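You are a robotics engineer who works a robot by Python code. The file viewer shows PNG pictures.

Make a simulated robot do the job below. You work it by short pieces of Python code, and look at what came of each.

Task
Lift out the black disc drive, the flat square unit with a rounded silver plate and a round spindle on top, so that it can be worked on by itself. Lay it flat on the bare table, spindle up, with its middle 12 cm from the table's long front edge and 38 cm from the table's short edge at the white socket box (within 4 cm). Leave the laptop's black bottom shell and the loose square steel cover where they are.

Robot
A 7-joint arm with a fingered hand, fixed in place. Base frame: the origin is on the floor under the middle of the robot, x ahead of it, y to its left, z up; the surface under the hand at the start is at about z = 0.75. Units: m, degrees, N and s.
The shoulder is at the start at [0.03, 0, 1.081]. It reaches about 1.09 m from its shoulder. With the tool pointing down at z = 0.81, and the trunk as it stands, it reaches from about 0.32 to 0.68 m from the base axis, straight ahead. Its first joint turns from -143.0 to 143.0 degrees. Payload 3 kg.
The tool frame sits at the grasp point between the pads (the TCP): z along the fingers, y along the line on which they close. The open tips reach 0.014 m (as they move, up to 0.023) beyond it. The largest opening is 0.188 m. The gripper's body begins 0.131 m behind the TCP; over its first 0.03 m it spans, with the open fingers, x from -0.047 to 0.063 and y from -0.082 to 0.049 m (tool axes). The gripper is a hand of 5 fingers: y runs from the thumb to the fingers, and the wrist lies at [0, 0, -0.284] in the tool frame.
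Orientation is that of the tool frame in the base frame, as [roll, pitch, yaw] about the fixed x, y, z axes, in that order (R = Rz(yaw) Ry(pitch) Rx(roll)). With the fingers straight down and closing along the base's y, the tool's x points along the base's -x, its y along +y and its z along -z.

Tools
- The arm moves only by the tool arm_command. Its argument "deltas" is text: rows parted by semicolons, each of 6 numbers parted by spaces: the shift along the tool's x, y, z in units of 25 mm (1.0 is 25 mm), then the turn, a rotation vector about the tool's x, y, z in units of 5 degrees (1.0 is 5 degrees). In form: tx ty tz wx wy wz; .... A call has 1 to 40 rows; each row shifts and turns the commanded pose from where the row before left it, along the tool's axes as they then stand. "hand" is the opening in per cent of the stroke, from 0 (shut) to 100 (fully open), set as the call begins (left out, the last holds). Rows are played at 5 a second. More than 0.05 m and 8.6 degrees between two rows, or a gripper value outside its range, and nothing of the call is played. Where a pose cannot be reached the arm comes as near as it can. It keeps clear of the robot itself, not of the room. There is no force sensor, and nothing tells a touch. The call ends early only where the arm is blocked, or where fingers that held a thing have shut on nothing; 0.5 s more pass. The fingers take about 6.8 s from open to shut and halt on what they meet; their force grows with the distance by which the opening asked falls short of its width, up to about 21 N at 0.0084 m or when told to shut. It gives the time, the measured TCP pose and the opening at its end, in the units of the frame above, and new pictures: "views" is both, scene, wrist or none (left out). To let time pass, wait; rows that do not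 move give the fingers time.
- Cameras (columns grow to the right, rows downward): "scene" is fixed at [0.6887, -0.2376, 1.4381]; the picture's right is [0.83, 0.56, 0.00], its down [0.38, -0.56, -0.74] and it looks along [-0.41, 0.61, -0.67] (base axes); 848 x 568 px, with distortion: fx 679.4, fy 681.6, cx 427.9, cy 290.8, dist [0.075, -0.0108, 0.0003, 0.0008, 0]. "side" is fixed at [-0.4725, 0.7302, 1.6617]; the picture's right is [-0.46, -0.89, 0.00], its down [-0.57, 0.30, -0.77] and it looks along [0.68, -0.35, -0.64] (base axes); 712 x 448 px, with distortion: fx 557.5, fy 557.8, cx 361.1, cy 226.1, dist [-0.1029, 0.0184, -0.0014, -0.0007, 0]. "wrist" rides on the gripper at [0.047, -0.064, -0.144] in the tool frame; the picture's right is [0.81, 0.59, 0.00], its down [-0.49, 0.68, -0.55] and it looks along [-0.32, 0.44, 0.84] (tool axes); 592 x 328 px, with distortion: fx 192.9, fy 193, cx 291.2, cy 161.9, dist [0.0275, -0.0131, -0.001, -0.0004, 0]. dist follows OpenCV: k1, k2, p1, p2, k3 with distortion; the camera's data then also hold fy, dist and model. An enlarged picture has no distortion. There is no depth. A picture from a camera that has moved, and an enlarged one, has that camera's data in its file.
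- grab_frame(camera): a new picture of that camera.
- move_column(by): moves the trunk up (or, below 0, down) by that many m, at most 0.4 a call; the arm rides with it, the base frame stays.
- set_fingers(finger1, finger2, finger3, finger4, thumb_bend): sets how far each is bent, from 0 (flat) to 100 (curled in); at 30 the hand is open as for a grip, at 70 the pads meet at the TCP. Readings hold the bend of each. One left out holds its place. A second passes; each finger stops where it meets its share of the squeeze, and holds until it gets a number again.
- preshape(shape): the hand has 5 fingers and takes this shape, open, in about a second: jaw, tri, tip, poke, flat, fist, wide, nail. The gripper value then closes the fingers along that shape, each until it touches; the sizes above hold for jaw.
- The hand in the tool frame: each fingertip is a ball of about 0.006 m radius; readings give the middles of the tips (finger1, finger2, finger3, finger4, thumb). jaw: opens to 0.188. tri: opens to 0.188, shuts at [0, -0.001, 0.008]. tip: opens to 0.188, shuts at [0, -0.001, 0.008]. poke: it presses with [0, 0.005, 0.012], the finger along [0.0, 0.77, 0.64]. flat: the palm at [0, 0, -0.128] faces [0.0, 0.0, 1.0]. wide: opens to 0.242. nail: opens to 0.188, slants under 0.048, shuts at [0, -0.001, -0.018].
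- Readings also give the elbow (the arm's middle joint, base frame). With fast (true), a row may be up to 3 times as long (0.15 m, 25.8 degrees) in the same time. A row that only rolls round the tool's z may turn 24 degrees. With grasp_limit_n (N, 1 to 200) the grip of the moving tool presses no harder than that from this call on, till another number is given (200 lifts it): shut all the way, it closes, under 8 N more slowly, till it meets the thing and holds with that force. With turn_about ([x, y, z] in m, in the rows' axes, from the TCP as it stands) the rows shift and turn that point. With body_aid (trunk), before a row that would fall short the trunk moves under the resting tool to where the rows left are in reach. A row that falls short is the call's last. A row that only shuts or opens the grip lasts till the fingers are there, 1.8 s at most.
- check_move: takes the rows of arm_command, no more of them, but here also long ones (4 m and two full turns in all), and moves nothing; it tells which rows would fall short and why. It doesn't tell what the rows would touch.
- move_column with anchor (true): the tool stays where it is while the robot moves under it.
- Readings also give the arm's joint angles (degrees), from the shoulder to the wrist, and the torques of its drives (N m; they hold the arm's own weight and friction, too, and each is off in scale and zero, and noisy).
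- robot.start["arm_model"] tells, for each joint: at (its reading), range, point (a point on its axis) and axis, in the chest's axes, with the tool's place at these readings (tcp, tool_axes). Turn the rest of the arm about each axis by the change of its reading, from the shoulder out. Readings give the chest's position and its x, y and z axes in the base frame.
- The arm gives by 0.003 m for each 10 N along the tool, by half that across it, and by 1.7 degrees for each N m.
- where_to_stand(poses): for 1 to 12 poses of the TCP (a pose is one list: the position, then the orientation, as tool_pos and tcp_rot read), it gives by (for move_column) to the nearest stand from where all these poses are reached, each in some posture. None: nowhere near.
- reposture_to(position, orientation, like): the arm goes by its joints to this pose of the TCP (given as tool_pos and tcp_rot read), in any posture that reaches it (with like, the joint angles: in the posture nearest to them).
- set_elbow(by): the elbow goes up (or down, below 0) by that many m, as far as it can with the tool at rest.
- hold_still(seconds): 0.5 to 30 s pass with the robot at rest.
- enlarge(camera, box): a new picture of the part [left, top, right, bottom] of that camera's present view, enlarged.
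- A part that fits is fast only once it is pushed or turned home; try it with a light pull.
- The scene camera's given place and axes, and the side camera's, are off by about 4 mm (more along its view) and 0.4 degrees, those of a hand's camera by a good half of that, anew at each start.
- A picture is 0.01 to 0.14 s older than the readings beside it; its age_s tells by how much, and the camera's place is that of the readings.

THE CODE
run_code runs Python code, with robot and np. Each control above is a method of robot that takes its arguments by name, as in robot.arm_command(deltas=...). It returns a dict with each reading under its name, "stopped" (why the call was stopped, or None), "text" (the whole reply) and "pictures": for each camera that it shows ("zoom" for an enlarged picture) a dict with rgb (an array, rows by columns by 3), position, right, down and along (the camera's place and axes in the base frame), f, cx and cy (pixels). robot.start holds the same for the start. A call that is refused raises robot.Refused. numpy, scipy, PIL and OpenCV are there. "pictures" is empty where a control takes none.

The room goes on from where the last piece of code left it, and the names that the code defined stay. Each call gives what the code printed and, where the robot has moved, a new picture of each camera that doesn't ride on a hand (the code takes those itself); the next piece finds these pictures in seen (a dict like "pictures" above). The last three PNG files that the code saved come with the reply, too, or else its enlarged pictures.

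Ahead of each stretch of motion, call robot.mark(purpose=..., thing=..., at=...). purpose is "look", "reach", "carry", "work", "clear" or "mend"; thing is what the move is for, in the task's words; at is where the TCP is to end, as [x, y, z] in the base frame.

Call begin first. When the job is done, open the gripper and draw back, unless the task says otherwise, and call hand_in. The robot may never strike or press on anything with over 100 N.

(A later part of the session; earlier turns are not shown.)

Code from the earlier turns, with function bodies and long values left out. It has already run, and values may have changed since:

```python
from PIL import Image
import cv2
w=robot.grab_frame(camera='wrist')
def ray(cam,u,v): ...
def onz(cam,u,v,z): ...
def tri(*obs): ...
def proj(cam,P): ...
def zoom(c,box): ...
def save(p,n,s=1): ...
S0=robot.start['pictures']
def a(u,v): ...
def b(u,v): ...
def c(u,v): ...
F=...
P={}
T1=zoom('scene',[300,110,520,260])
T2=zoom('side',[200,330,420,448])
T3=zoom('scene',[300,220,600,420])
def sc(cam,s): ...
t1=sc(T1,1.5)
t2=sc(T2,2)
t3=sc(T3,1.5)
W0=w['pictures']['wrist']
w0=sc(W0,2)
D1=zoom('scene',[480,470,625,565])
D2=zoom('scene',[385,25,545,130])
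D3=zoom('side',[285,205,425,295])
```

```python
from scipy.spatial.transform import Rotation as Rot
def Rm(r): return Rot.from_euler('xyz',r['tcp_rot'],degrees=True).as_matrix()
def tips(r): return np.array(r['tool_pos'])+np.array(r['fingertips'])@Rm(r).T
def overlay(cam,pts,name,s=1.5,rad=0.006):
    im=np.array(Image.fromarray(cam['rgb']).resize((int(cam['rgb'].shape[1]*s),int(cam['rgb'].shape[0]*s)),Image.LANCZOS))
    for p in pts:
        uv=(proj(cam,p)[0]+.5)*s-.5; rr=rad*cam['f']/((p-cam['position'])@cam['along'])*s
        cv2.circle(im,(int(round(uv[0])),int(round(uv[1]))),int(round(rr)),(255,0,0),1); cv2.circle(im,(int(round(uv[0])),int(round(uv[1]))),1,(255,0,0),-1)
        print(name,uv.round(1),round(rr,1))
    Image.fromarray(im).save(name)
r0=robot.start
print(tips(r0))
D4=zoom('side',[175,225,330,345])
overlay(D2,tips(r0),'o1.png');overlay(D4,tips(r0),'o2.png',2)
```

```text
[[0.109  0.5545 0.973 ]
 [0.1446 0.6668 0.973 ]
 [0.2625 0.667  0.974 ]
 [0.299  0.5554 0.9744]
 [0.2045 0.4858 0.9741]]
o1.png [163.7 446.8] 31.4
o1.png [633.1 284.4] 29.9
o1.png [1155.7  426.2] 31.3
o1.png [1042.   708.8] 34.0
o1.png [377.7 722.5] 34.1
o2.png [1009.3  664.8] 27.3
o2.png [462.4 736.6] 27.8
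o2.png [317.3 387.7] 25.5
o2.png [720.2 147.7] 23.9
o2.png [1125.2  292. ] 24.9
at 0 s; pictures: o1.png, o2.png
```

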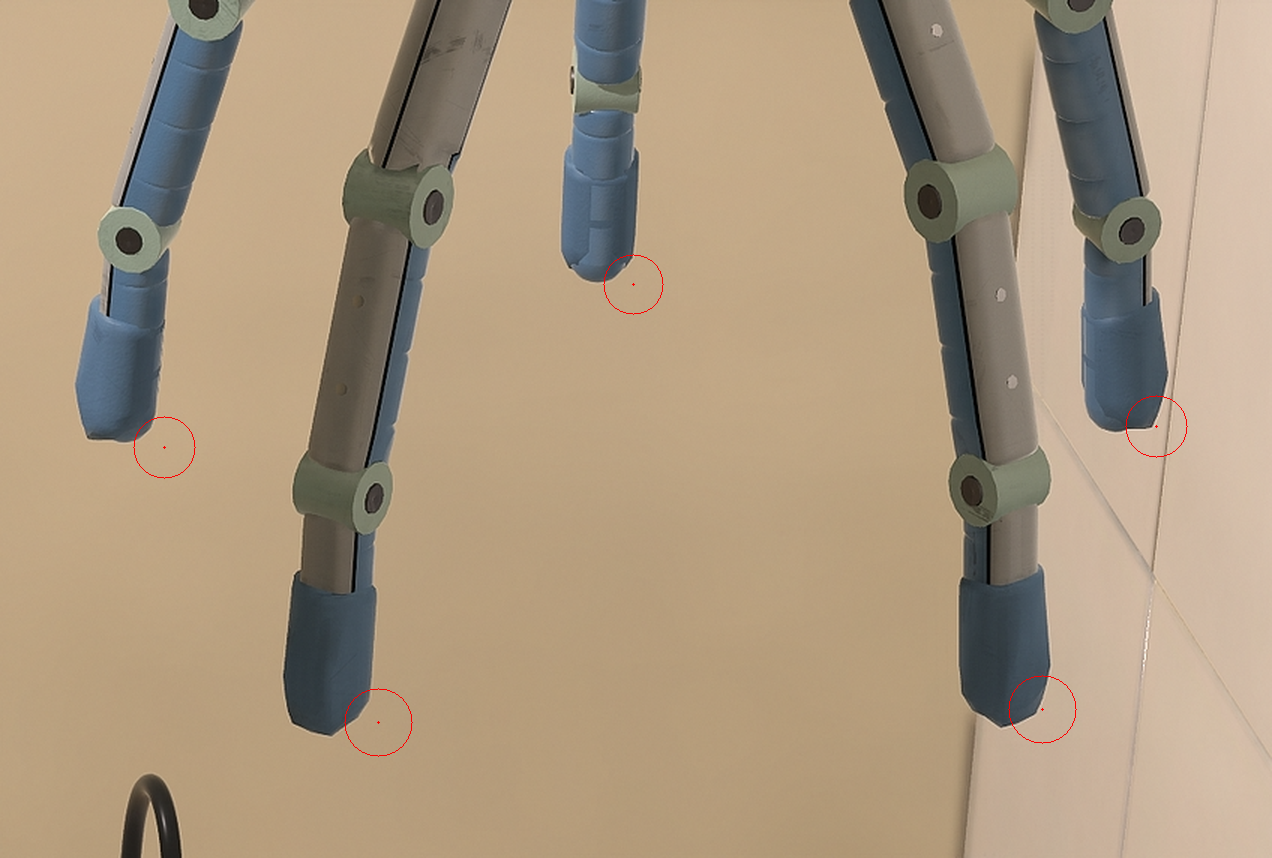

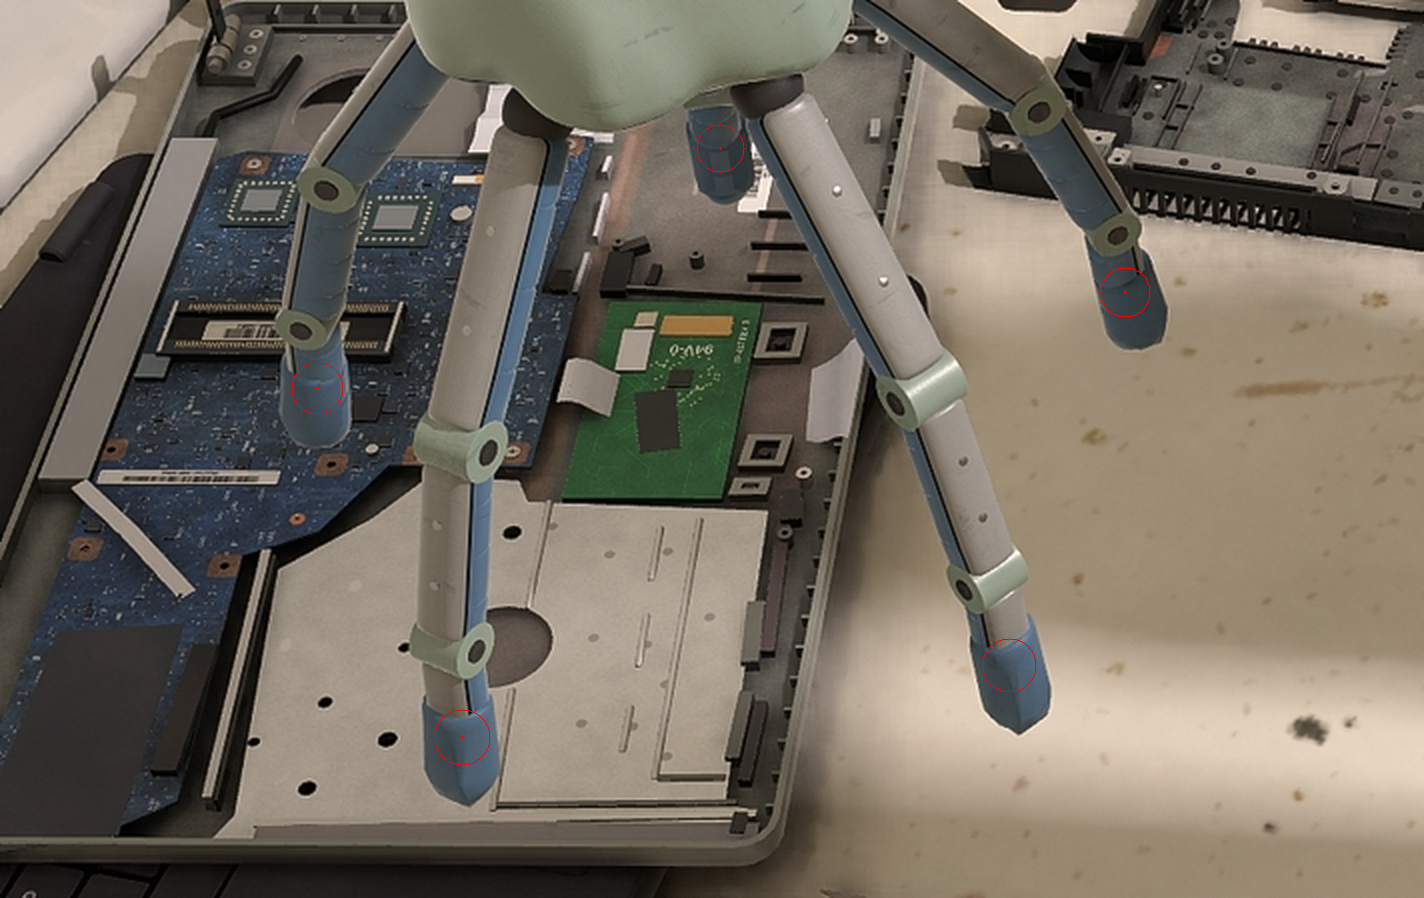

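```python
from scipy.optimize import least_squares
d1=sc(D1,1.5);d2=sc(D2,1.5);d3=sc(D3,2);d4=sc(D4,2)
def which(cam):
    p=cam['position']
    if np.linalg.norm(p-S0['scene']['position'])<.03: return 0
    if np.linalg.norm(p-S0['side']['position'])<.03: return 1
    return 2
def fix(cam,X):
    i=which(cam); x=X[6*i:6*i+6]
    Rc=np.stack([cam['right'],cam['down'],cam['along']],1)
    R2=Rc@Rot.from_rotvec(x[3:]).as_matrix()
    c2=dict(cam); c2['position']=cam['position']+Rc@x[:3]; c2['right'],c2['down'],c2['along']=R2.T
    return c2
tp=tips(r0)
known=[(tp[0],d2(125,411),.0007),(tp[1],d2(598,252),.0007),(tp[2],d2(1116,400),.0007),(tp[3],d2(1000,682),.0015),(tp[4],d2(333,690),.0015),
 (tp[3],d4(724,179),.0007),(tp[2],d4(319,421),.0008),(tp[4],d4(1133,324),.0008),(tp[1],d4(463,772),.0015),(tp[0],d4(1015,699),.0015)]
free=[(a(*p),b(*q)) for p,q in [((552,382),(809,588)),((528,287),(732,723)),((543,532),(950,490)),((784,583),(684,348)),((395,776),(1336,367)),((461,756),(1238,356)),((910,630),(565,275)),((998,603),(428,260)),((677,446),(686,520)),((1090,574),(299,214)),((781,50),(87,829))]]
free+=[(a(106,249),c(1232,809)),(a(283,717),c(1353,313)),(t1(890,289),t2(273,465),w0(686,215)),(t1(847,180),t2(161,666),w0(758,227)),(t1(518,326),t2(650,573),w0(736,55)),(t1(488,215),t2(556,786)),(t3(499,664),d3(1009,518)),(t3(677,612),d3(768,486)),(t3(1170,58),d4(512,533)),(t3(1020,152),d4(803,472))]
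table=[(t3(538,206),t2(860,17),w0(421,32)),(t3(516,143),t2(827,103)),(t3(218,317),t2(1240,17)),(t1(435,360),t2(677,795)),(t3(356,239),t2(1061,50)),(t3(466,709),d3(1057,550)),(t3(760,538),d3(575,604)),(t3(939,487),d3(310,580)),(t3(873,431),d3(321,675)),(t3(576,431),d3(693,819)),(t3(287,547),d3(1163,810)),(t3(319,478),d3(1071,883)),(t3(614,544),d3(756,661))]
def perp(o,P,X):
    cam=fix(o[0],X); oo,d=ray(cam,o[1],o[2]); e=(P-oo)-d*((P-oo)@d)
    return np.array([e@cam['right'],e@cam['down']])
def trif(X,*obs):
    A_=np.zeros((3,3));b_=np.zeros(3)
    for o in obs:
        oo,d=ray(fix(o[0],X),o[1],o[2]); M=(np.eye(3)-np.outer(d,d))*(0.1 if which(o[0])==2 else 1);A_+=M;b_+=M@oo
    return np.linalg.solve(A_,b_)
def res(X):
    r=[]
    for P_,o,s in known: r+=list(perp(o,P_,X)/s)
    for obs in free+table:
        P_=trif(X,*obs)
        for o in obs: r+=list(perp(o,P_,X)/(0.0012 if which(o[0])==2 else 0.0003))
    for obs in table: r.append((trif(X,*obs)[2]-X[18])/0.0004)
    sig=np.array([.003,.003,.005,.005,.005,.005]*2+[.002,.002,.003,.004,.004,.004])
    r+=list(X[:18]/sig)
    return np.array(r)
X0=np.zeros(19);X0[18]=.75
sol=least_squares(res,X0,x_scale=1e-3);X=sol.x
print(X,np.sqrt(np.mean(sol.fun**2)),np.abs(sol.fun).max()); print(np.sqrt(np.diag(np.linalg.inv(sol.jac.T@sol.jac))))
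for k,(p,q) in F.items(): P[k]=trif(X,a(*p),c(*q)); print(k,P[k])
for o in free[:11]: print(trif(X,*o))
print('cover',trif(X,a(1073,383),b(55,470)))
```

```text
[ 0.0048  0.0014  0.0027 -0.0035  0.0037 -0.0035 -0.0023 -0.0023 -0.0003
  0.005   0.0016  0.003  -0.0004  0.      0.      0.     -0.0004 -0.0014
  0.7504] 0.3456680763901506 1.6031465824584983
[0.002  0.0016 0.0026 0.0013 0.0018 0.0017 0.0019 0.0017 0.0024 0.0016
 0.0018 0.0017 0.0013 0.0013 0.0017 0.0034 0.0032 0.0033 0.0008]
far_back_top [0.4474 0.1756 0.764 ]
near_back_top [0.5508 0.0948 0.7646]
mid_back [0.4715 0.1576 0.7643]
boss1 [0.4394 0.1688 0.7604]
boss2 [0.5261 0.0988 0.7603]
bez_far_top [0.5359 0.2909 0.7688]
bez_near_top [0.642  0.2088 0.7687]
notch [0.5399 0.2497 0.7642]
spindle [0.5352 0.1871 0.7702]
label [0.4676 0.2254 0.7527]
[0.5353 0.1872 0.7702]
[0.5193 0.207  0.7664]
[0.5494 0.1584 0.7664]
[0.5935 0.175  0.7664]
[0.5508 0.0984 0.7648]
[0.5591 0.1089 0.7648]
[0.6178 0.1806 0.7647]
[0.6295 0.1955 0.7647]
[0.5618 0.1914 0.7648]
[0.6421 0.2088 0.7689]
[0.5358 0.2909 0.7687]
cover [0.6208 0.2562 0.7564]
at 0 s; pictures: none, as the robot has not moved
```

```python
def fz(o,z): return onz(fix(o[0],X),o[1],o[2],z)
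def below(o,Ptop):
    oo,d=ray(fix(o[0],X),o[1],o[2]); t=((Ptop-oo)[:2]@d[:2])/(d[:2]@d[:2]); return oo+t*d
n1=fz(d1(91,611),.7647);n2=fz(d1(1118,315),.7647)
print('near rail',n1,n2,below(d1(87,643),n1),below(d1(1110,347),n2))
f1=P['far_back_top']; f2=fz(c(205,658),.7641)
print('far wall',f1,f2,below(c(1158,808),f1),below(c(205,697),f2))
print('bezel bottom',below(d1(1189,318),P['bez_near_top']),below(c(101,695),P['bez_far_top']))
ev=(n2-n1)/np.linalg.norm(n2-n1); ev2=(f2-f1)/np.linalg.norm(f2-f1)
print(np.degrees(np.arctan2(ev[1],ev[0])),np.degrees(np.arctan2(ev2[1],ev2[0])))
ev=(ev+ev2);ev[2]=0;ev/=np.linalg.norm(ev); ey=np.array([-ev[1],ev[0],0])
for k,p in dict(n1=n1,n2=n2,f1=f1,f2=f2,**P).items(): print(k,round((p-n1)@ev,4),round((p-n1)@ey,4))
corner=fz(t1(128,323),.7504)
fe=fz((S0['scene'],374,566),.7504); se=fz(t1(1270,210),.7504)
U=(fe-corner)/np.linalg.norm(fe-corner); V=(se-corner)/np.linalg.norm(se-corner)
target=corner+.38*U+.12*V; print(corner,U,V,target)
# ortho view
def ortho(cam,z,o,e1,e2,r1,r2,px=0.0005):
    s=np.arange(r1[0],r1[1],px);t=np.arange(r2[0],r2[1],px)
    Sg,Tg=np.meshgrid(s,t);Pw=np.array([o[0],o[1],z])+Sg[...,None]*e1+Tg[...,None]*e2
    uv=proj(fix(cam,X),Pw.reshape(-1,3)).reshape(len(t),len(s),2).astype(np.float32)
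    return cv2.remap(cam['rgb'],uv[...,0],uv[...,1],cv2.INTER_CUBIC)
O=ortho(S0['scene'],.7504,corner,V,U,(-.03,.5),(-.03,.95),.001)
cv2.circle(O,(150,410),40,(255,0,0),1); cv2.rectangle(O,(150-73,410-66),(150+73,410+66),(255,0,0),1)
save(O,'ortho.png')
E=zoom('side',[325,170,415,230]); save(E,'e.png',2)
```

```text
near rail [0.551  0.0949 0.7647] [0.6359 0.1997 0.7647] [0.5511 0.0949 0.757 ] [0.6362 0.1998 0.7574]
far wall [0.4474 0.1756 0.764 ] [0.5282 0.2787 0.7641] [0.4474 0.1756 0.7572] [0.5283 0.2788 0.7572]
bezel bottom [0.6428 0.2089 0.7576] [0.5359 0.2909 0.7567]
51.02517070706494 51.921566352716276
n1 0.0 0.0
n2 0.1349 -0.0011
f1 -0.0014 0.1314
f2 0.1296 0.1324
far_back_top -0.0014 0.1314
near_back_top -0.0002 0.0002
mid_back -0.0005 0.1013
boss1 -0.0116 0.1334
boss2 -0.0124 0.022
bez_far_top 0.1439 0.134
bez_near_top 0.1458 -0.0002
notch 0.1142 0.1052
spindle 0.0623 0.0698
label 0.0501 0.1466
[-0.0744  0.5514  0.7504] [ 0.7046 -0.7096  0.    ] [0.7048 0.7094 0.    ] [0.2779 0.3669 0.7504]
at 0 s; pictures: ortho.png, e.png
```

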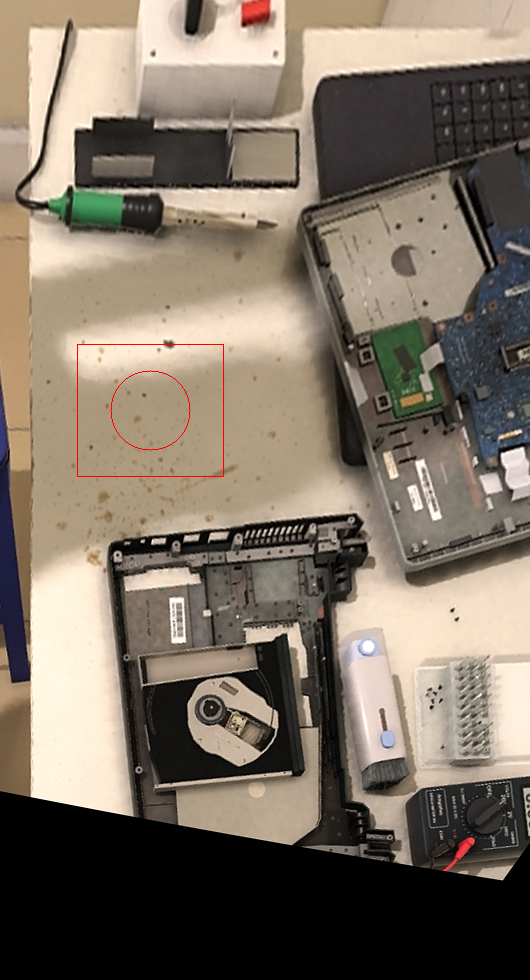

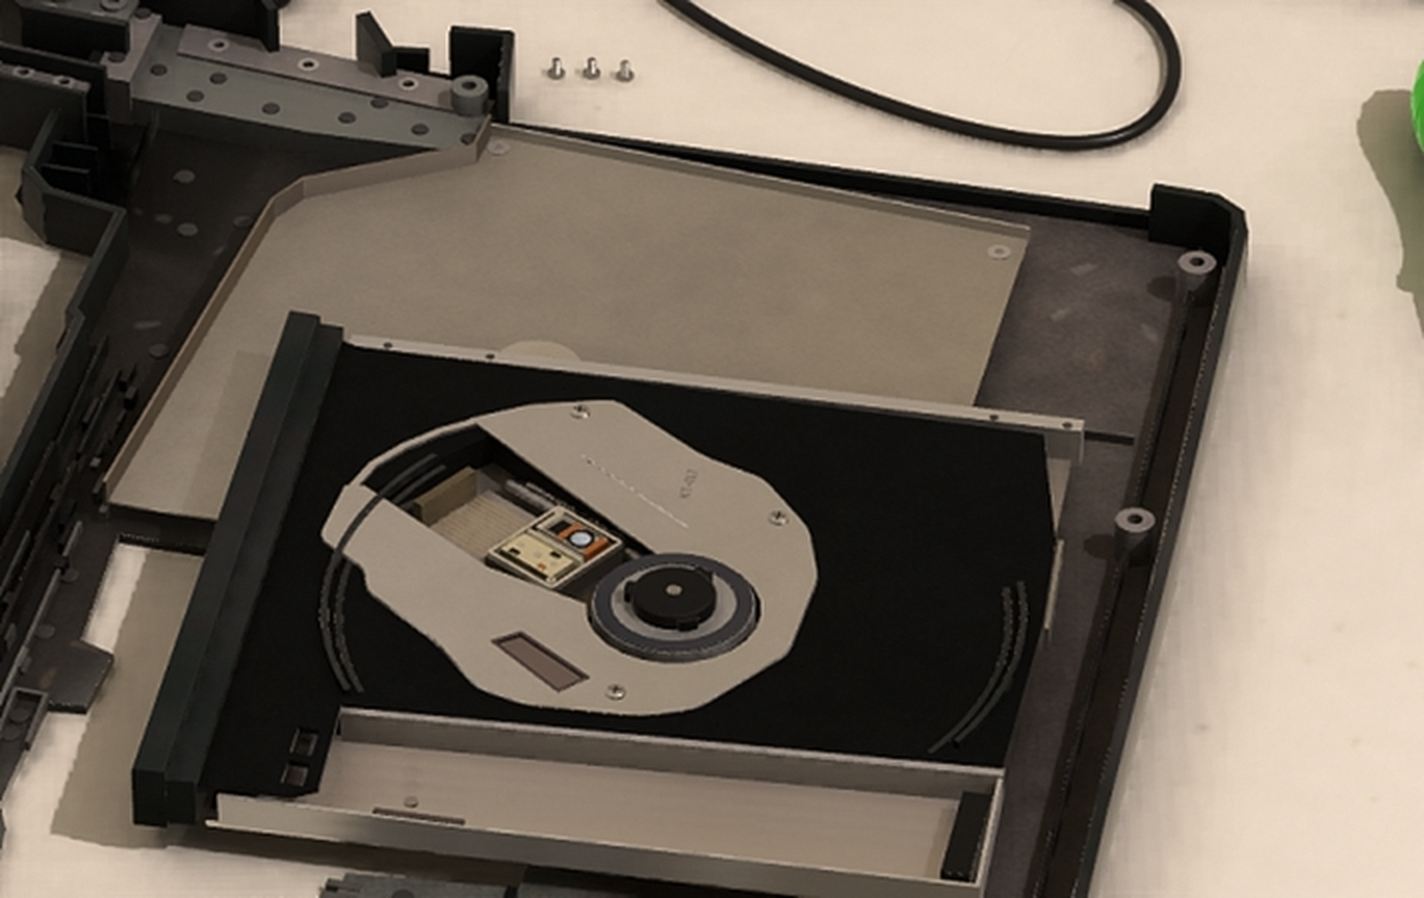

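```python
from scipy.spatial.transform import Slerp
Z=np.array([0,0,1.])
def Rdown(yv):
    yv=np.array(yv,float);yv/=np.linalg.norm(yv); z=-Z; return np.stack([np.cross(yv,z),yv,z],1)
def bez(ctrl,n=400):
    t=np.linspace(0,1,n)[:,None,None]; Q=np.array(ctrl,float)[None].repeat(n,0)
    while Q.shape[1]>1: Q=(1-t)*Q[:,:-1]+t*Q[:,1:]
    return Q[:,0]
def plan(ctrl,Ra,Rb,n,rot=(0,1)):
    C_=bez(ctrl); L=np.r_[0,np.cumsum(np.linalg.norm(np.diff(C_,axis=0),axis=1))]
    t=np.linspace(0,1,n+1); s=(1-np.cos(np.pi*t))/2
    pts=np.stack([np.interp(s*L[-1],L,C_[:,i]) for i in range(3)],1)
    q=np.clip((s-rot[0])/(rot[1]-rot[0]),0,1)
    Rs=Slerp([0,1],Rot.from_matrix([Ra,Rb]))(q).as_matrix()
    return pts,Rs
def rows(pts,Rs):
    out=[]
    for i in range(1,len(pts)):
        d=Rs[i-1].T@(pts[i]-pts[i-1])/.025; wv=np.degrees(Rot.from_matrix(Rs[i-1].T@Rs[i]).as_rotvec())/5
        out.append(' '.join(f'{x:.4f}' for x in np.r_[d,wv]))
    return '; '.join(out)
G=n1+.070*ev+.0734*ey; G[2]=.777
Rg=Rdown(ey); print(G,Rot.from_matrix(Rg).as_euler('xyz',degrees=True))
p0=np.array(r0['tool_pos']);R0=Rm(r0)
H=G+[0,0,.025]
pts,Rs=plan([p0,p0*.5+G*.5+[0,0,.08],G+[0,0,.17],H],R0,Rg,22,rot=(0,.9))
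rw=rows(pts,Rs); print(pts)
print(robot.check_move(deltas=rw+'; 0 0 1 0 0 0')['text'])
Rt=Rdown(-U)
Tt=target+Rt@(Rg.T@(G-(n1+.072*ev+.066*ey)));Tt[2]=.771
e=lambda R:list(Rot.from_matrix(R).as_euler('xyz',degrees=True))
print(Tt,robot.where_to_stand(poses=[list(G)+e(Rg),list(G+[0,0,.08])+e(Rg),list(Tt)+e(Rt),list(Tt+[0,0,.12])+e(Rt)])['text'])
```

```text
[0.5372 0.1953 0.777 ] [-180.        0.     -128.5266]
[[0.2038 0.586  0.9817]
 [0.2057 0.5837 0.9814]
 [0.2115 0.577  0.9807]
 [0.2209 0.566  0.9794]
 [0.2338 0.5509 0.9778]
 [0.2499 0.5319 0.9756]
 [0.269  0.5096 0.9731]
 [0.2906 0.4843 0.9701]
 [0.3142 0.4567 0.9665]
 [0.3394 0.4271 0.9623]
 [0.3656 0.3964 0.9571]
 [0.3923 0.3652 0.9508]
 [0.4188 0.3341 0.9429]
 [0.4444 0.3041 0.9332]
 [0.4685 0.2758 0.9211]
 [0.4902 0.2505 0.9062]
 [0.5084 0.2291 0.8883]
 [0.5222 0.213  0.8679]
 [0.5309 0.2028 0.8469]
 [0.5352 0.1977 0.8281]
 [0.5368 0.1958 0.8138]
 [0.5372 0.1954 0.805 ]
 [0.5372 0.1953 0.802 ]]
every row is in reach
fingertips at the last pose, as now bent (base frame): [[0.501, 0.1, 0.769], [0.436, 0.198, 0.769], [0.51, 0.29, 0.769], [0.62, 0.249, 0.769], [0.615, 0.131, 0.769]]
[0.2713 0.3708 0.771 ] by: 0.0
at 0 s; pictures: scene, side
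```

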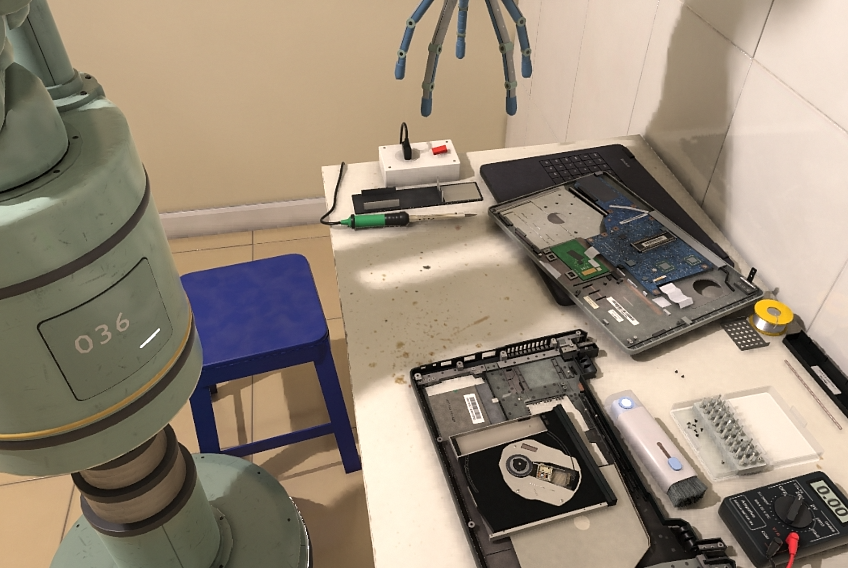

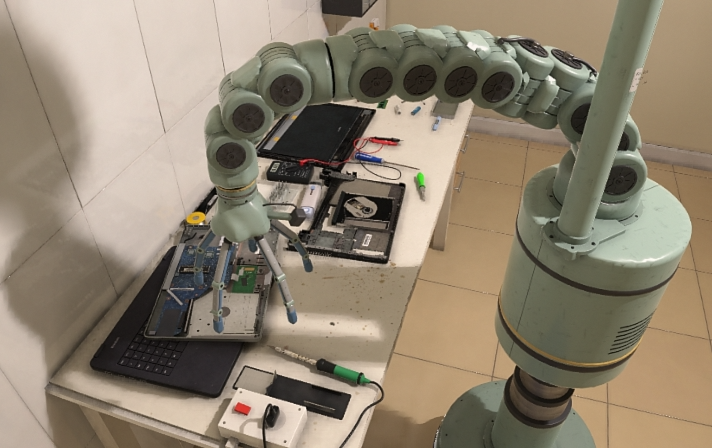

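```python
robot.mark(purpose='reach',thing='black disc drive',at=[float(x) for x in G])
r=robot.preshape(shape='tri'); print(r['text'])
ft=np.array(r['fingertips'])
if ft[0,2]<-0.01 and ft[3,2]<-0.01 and abs(ft[1,1]-.081)<.01:
    r=robot.arm_command(deltas=rw,hand=87,views='wrist'); print(r['text'])
    cp,cR=pts[-1],Rs[-1]
    print(tips(r))
    Z1=zoom('scene',[420,350,680,568]); Z2=zoom('side',[310,165,420,245])
    overlay(fix(Z1,X),tips(r),'o1.png');overlay(fix(Z2,X),tips(r),'o2.png',2); save(r['pictures']['wrist'],'w.png',2)
```

```text
time: 0.9
tool_pos: [0.204, 0.5859, 0.9817]
tcp_rot: [-180.0, 0.0, -179.9]
finger_gap: 0.1877
shape: tri
bend: [0.0, 30.0, 30.0, 0.0, 30.0]
fingertips: [[0.1361, -0.044, -0.0157], [0.0591, 0.0809, 0.0087], [-0.0588, 0.0809, 0.0077], [-0.1356, -0.0436, -0.0158], [-0.0005, -0.1002, 0.0076]]
joint angles: [-57.9, 23.2, -10.6, 5.2, 7.2, 29.5, -12.5]
joint torques: [-0.83, -15.95, 0.38, -2.95, 0.04, 0.17, -0.02]
elbow: [0.1627, 0.3889, 1.3533]
trunk travel left (down, up): [-0.189, 0.301]
chest position: [-0.0003, 0.0007, 1.1656]
chest axes: [[1.0, 0.0, 0.0], [0.0, 1.0, 0.0], [0.0, 0.0, 1.0]]
time: 5.8
tool_pos: [0.5381, 0.1946, 0.8016]
tcp_rot: [179.8, 0.0, -128.6]
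finger_gap: 0.1624
shape: tri
bend: [0.0, 35.0, 35.0, 0.0, 36.0]
fingertips: [[0.1378, -0.0446, -0.0186], [0.0512, 0.0712, 0.0077], [-0.0512, 0.0711, 0.0083], [-0.1376, -0.0453, -0.0179], [-0.0001, -0.0886, 0.0079]]
joint angles: [-30.4, 23.9, 8.0, 15.5, -6.7, 15.3, -121.4]
joint torques: [-0.85, -15.59, -1.96, -1.44, 0.0, 0.16, 0.05]
elbow: [0.4137, 0.1486, 1.2777]
joints allow a turn about the tool's z of: [310.0, -50.0]
trunk travel left (down, up): [-0.189, 0.301]
chest position: [-0.0003, 0.0007, 1.1656]
chest axes: [[1.0, 0.0, 0.0], [0.0, 1.0, 0.0], [0.0, 0.0, 1.0]]
[[0.487  0.059  0.82  ]
 [0.4505 0.199  0.7941]
 [0.5145 0.279  0.7935]
 [0.6594 0.2738 0.8193]
 [0.6074 0.1394 0.7934]]
o1.png [121.5 607.7] 24.0
o1.png [290.6 234.6] 20.4
o1.png [610.4 156.6] 19.8
o1.png [1089.1  343.5] 22.0
o1.png [685.  667.8] 23.4
o2.png [1331.7  282.8] 26.2
o2.png [873.5 639.6] 27.3
o2.png [419.2 586.7] 27.0
o2.png [167.2 154.4] 25.4
o2.png [772.4 203.5] 24.9
at 6 s; pictures: scene, side, o1.png, o2.png, w.png
```

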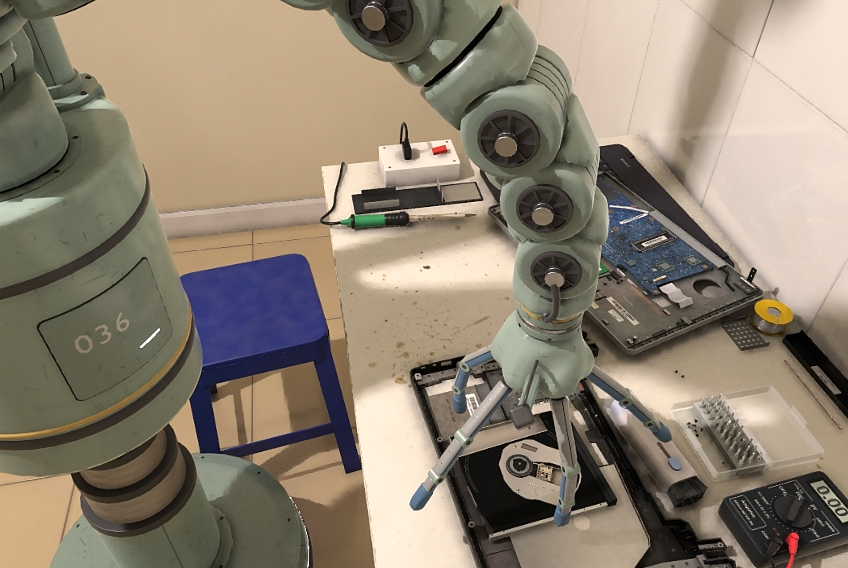

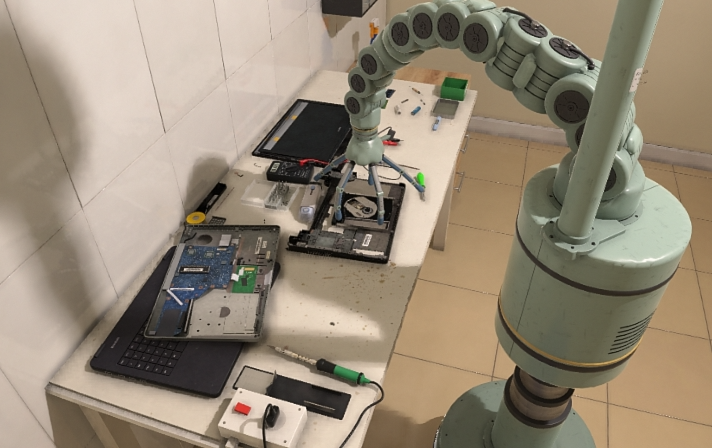

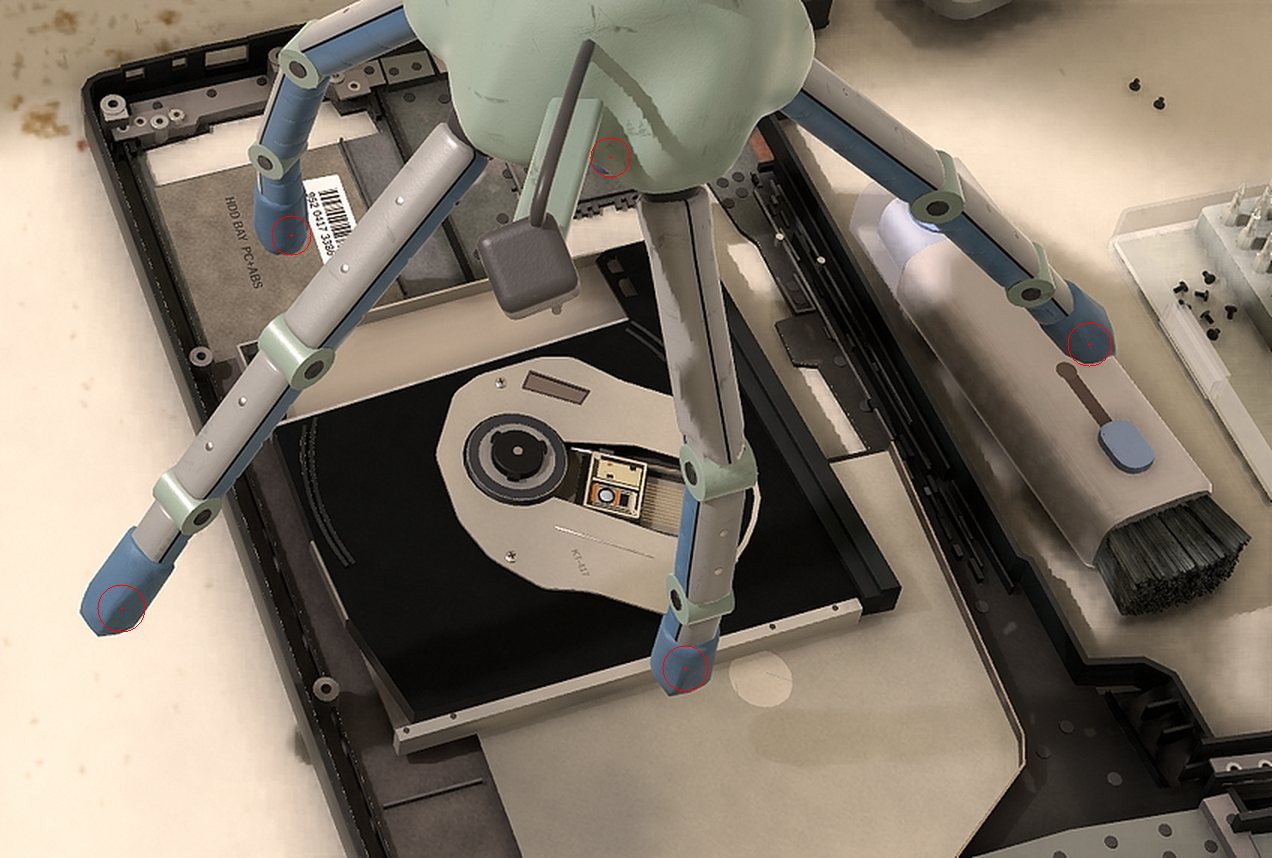

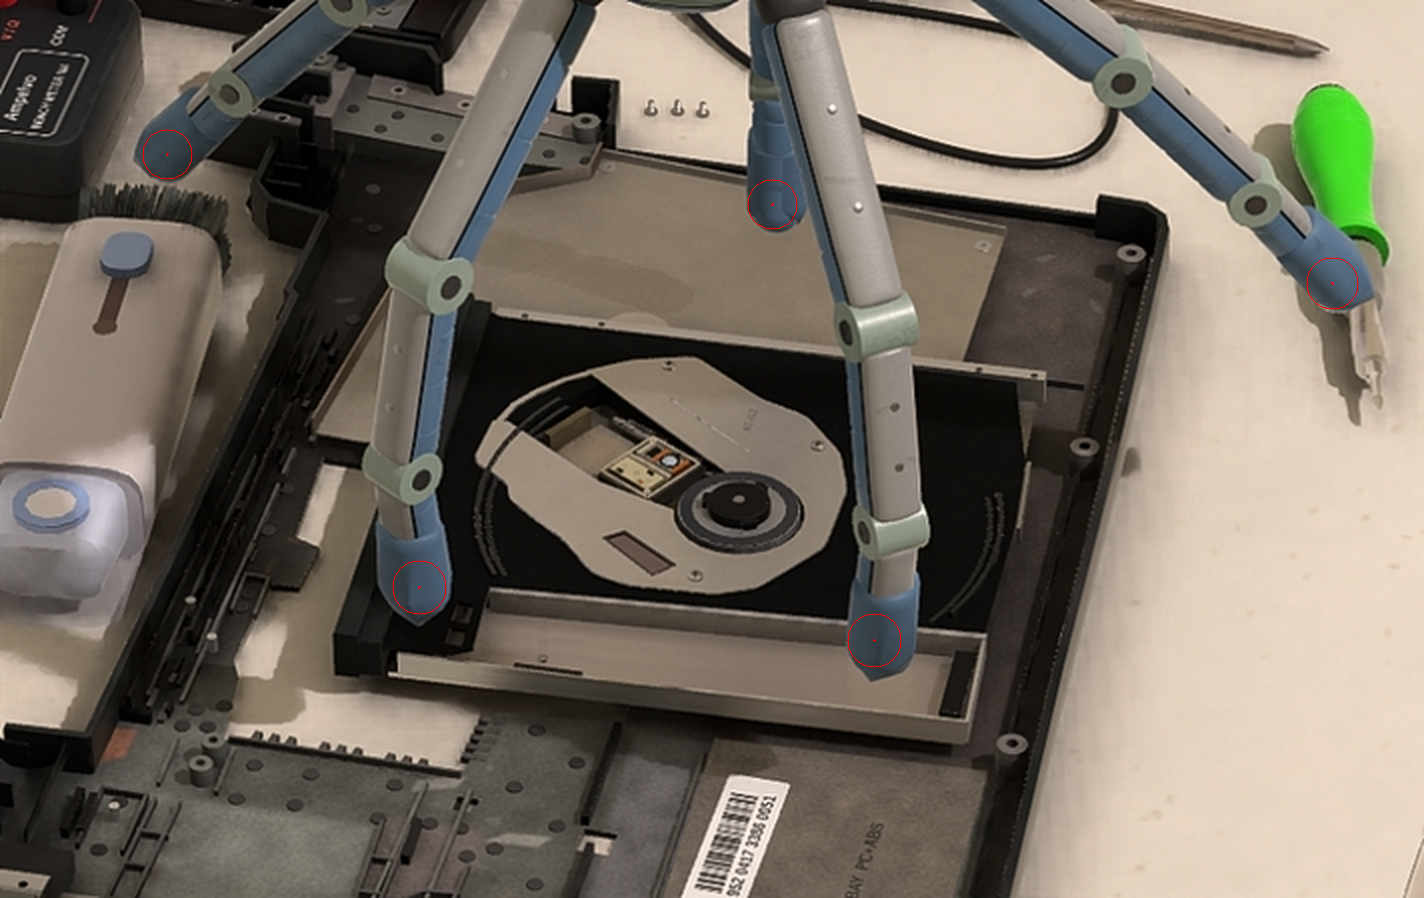

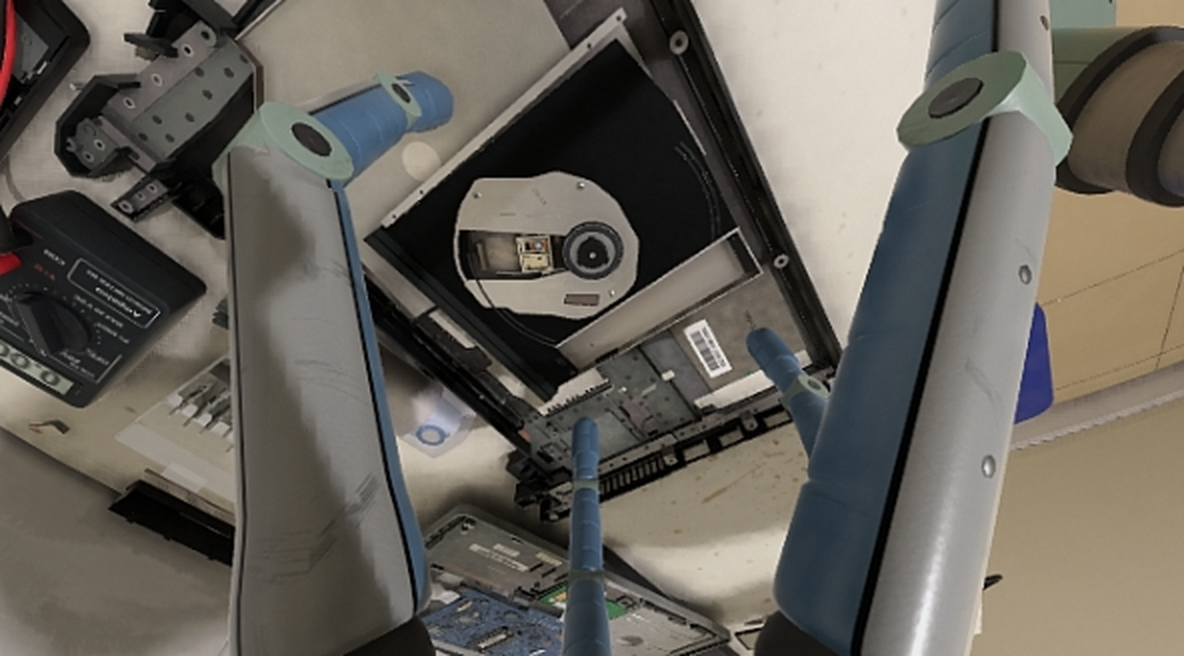

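```python
rh=r
z1=sc(Z1,1.5);z2=sc(Z2,2)
print('slider',trif(X,z1(1127,444),z2(127,253)),'slot end',trif(X,z1(1065,369),z2(103,327)))
Y1=zoom('scene',[520,470,620,550]); Y2=zoom('side',[328,172,392,226]); Y3=zoom('scene',[430,365,510,435])
overlay(fix(Y1,X),tips(r)[[4]],'o1.png');overlay(fix(Y2,X),tips(r)[[1,2,4]],'o2.png',2);overlay(fix(Y3,X),tips(r)[[1]],'o3.png')
```

```text
slider [0.6779 0.2787 0.7806] slot end [0.6547 0.2949 0.7789]
o1.png [554.9 532.3] 63.7
o2.png [1034.9  830.7] 40.5
o2.png [360.4 752.1] 40.1
o2.png [884.8 183.2] 37.0
o3.png [540.2 533.6] 63.1
at 6 s; pictures: o1.png, o2.png, o3.png
```

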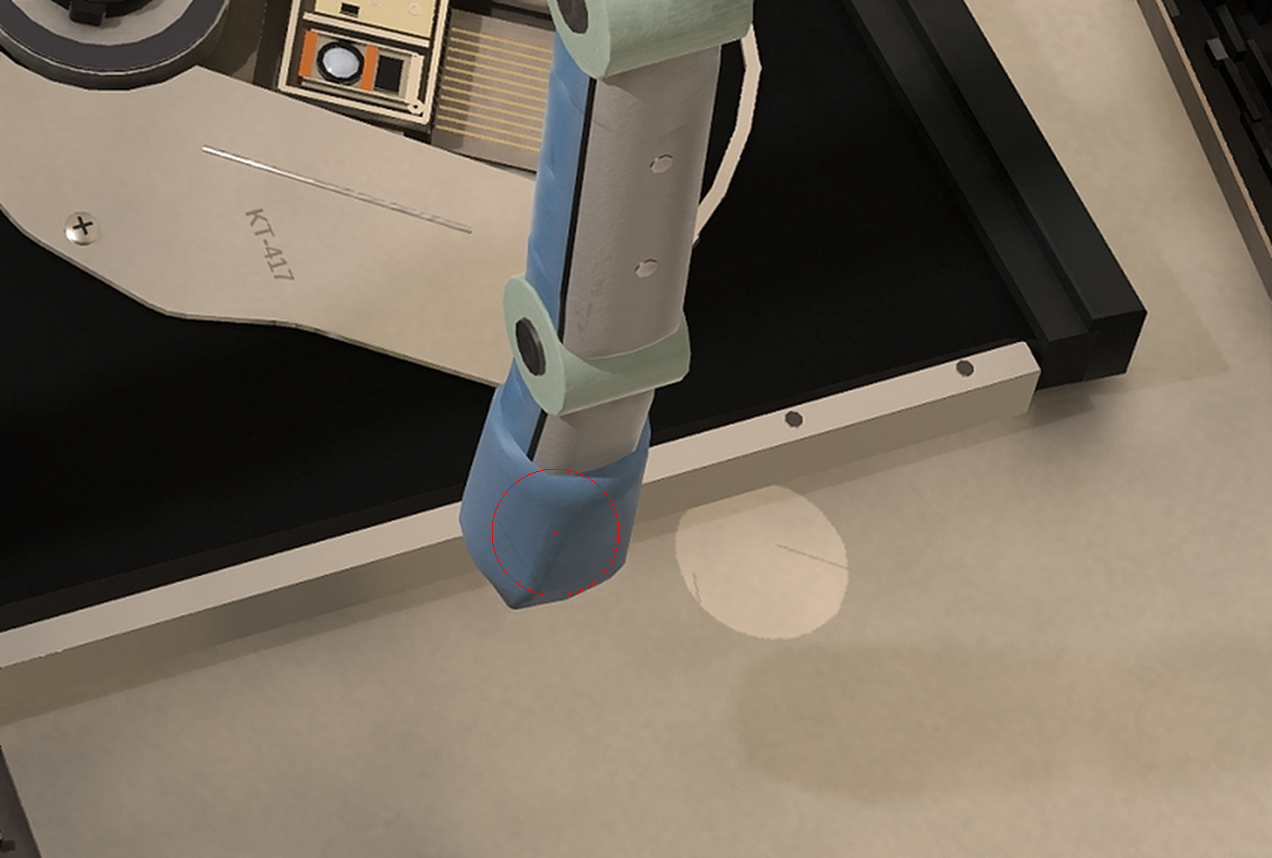

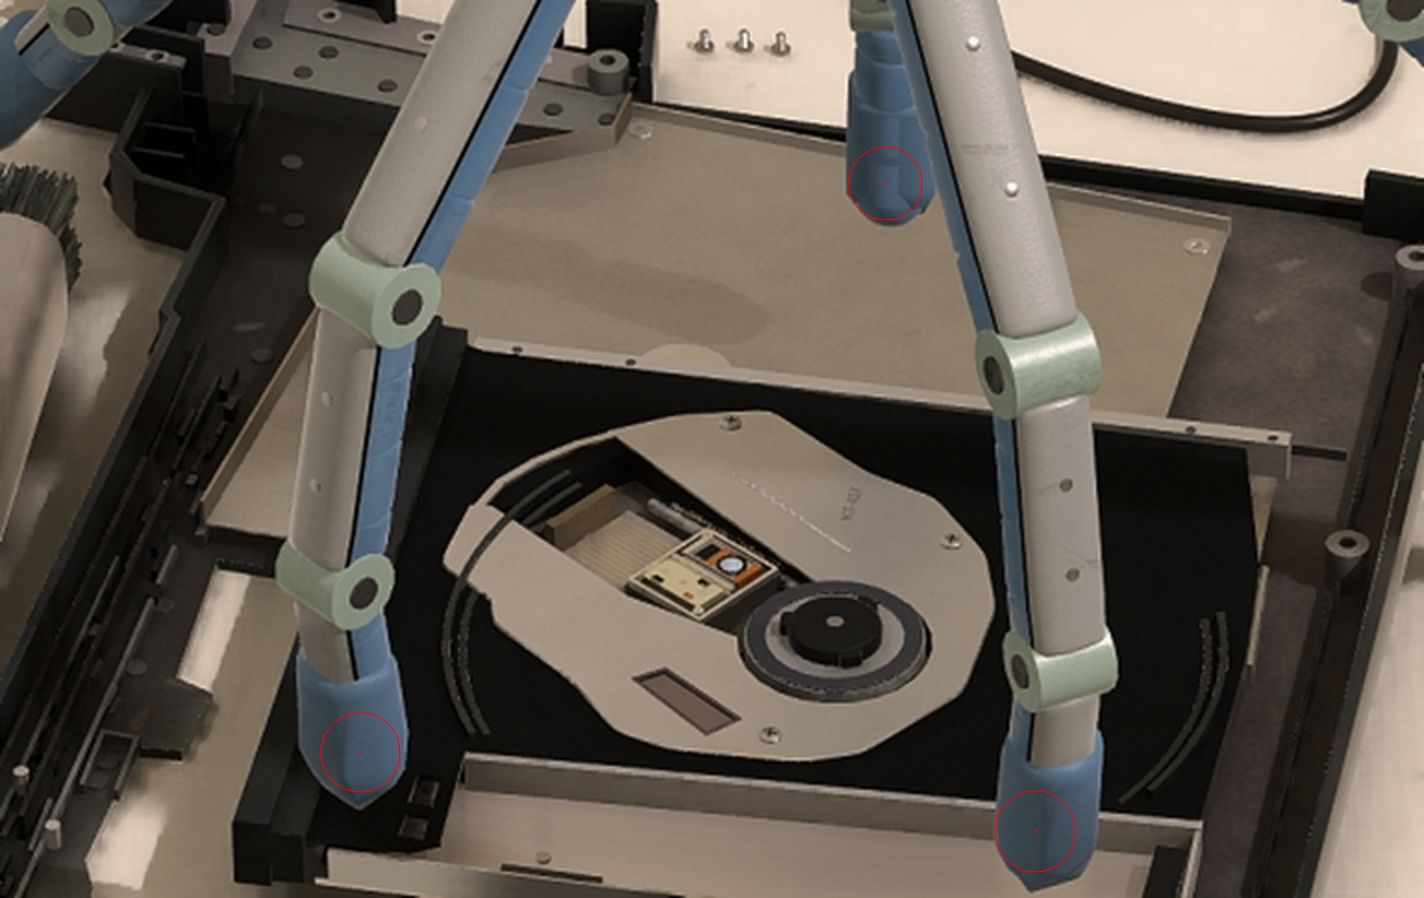

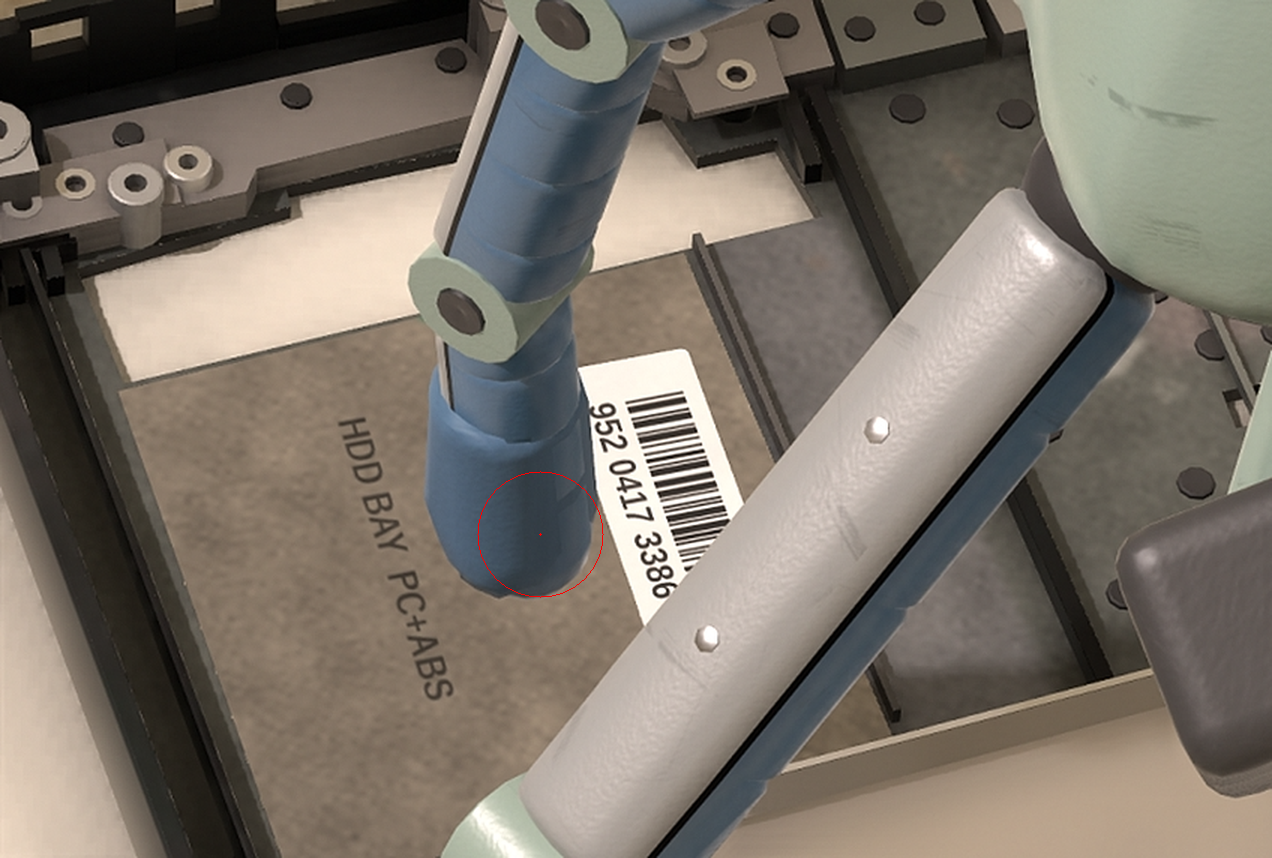

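```python
def go(ctrl,Rb,n,rot=(0,1),**kw):
    global cp,cR
    pts,Rs=plan([cp]+list(ctrl),cR,Rb,n,rot)
    r=robot.arm_command(deltas=rows(pts,Rs),**kw)
    cp,cR=pts[-1],Rs[-1]
    print({k:r[k] for k in ('stopped','time','tool_pos','tcp_rot','finger_gap','bend','fingertips','joint torques')},'cmd',cp)
    return r
def intips(r):
    t=tips(r); return np.stack([(t-n1)@ev,(t-n1)@ey,t[:,2]],1)
Rg2=Rg@Rot.from_euler('x',0.75,degrees=True).as_matrix()
G2=cp+.0012*ey-[0,0,.0312]
robot.mark(purpose='reach',thing='black disc drive',at=[float(x) for x in G2])
r=go([G2],Rg2,6,views='wrist'); print(intips(r))
Z1=zoom('scene',[420,370,690,568]); Z2=zoom('side',[310,170,420,245])
overlay(fix(Z1,X),tips(r),'o1.png');overlay(fix(Z2,X),tips(r),'o2.png',2); save(r['pictures']['wrist'],'w.png',2)
```

```text
{'stopped': None, 'time': 7.2, 'tool_pos': [0.5352, 0.1951, 0.7702], 'tcp_rot': [-179.1, 0.1, -128.6], 'finger_gap': 0.1624, 'bend': [0.0, 35.0, 35.0, 0.0, 36.0], 'fingertips': [[0.1378, -0.0446, -0.0186], [0.0512, 0.0712, 0.0077], [-0.0512, 0.0711, 0.0083], [-0.1376, -0.0453, -0.0179], [-0.0001, -0.0886, 0.0079]], 'joint torques': [-0.8, -15.48, -1.43, -1.88, -0.02, 0.1, 0.1]} cmd [0.5363 0.1961 0.7708]
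[[-0.0693  0.0307  0.7893]
 [ 0.0175  0.146   0.7613]
 [ 0.1199  0.1457  0.7609]
 [ 0.2061  0.0297  0.789 ]
 [ 0.0686 -0.0139  0.7637]]
o1.png [ 39.7 642.2] 25.5
o1.png [222.5 240.3] 21.8
o1.png [565.  154.6] 21.2
o1.png [1074.3  354.2] 23.5
o1.png [642.3 704.3] 24.9
o2.png [1368.3  364.6] 27.6
o2.png [885.3 751.9] 28.7
o2.png [407. 694.] 28.4
o2.png [140.1 223.9] 26.8
o2.png [778.7 270.2] 26.3
at 7 s; pictures: scene, side, o1.png, o2.png, w.png
```

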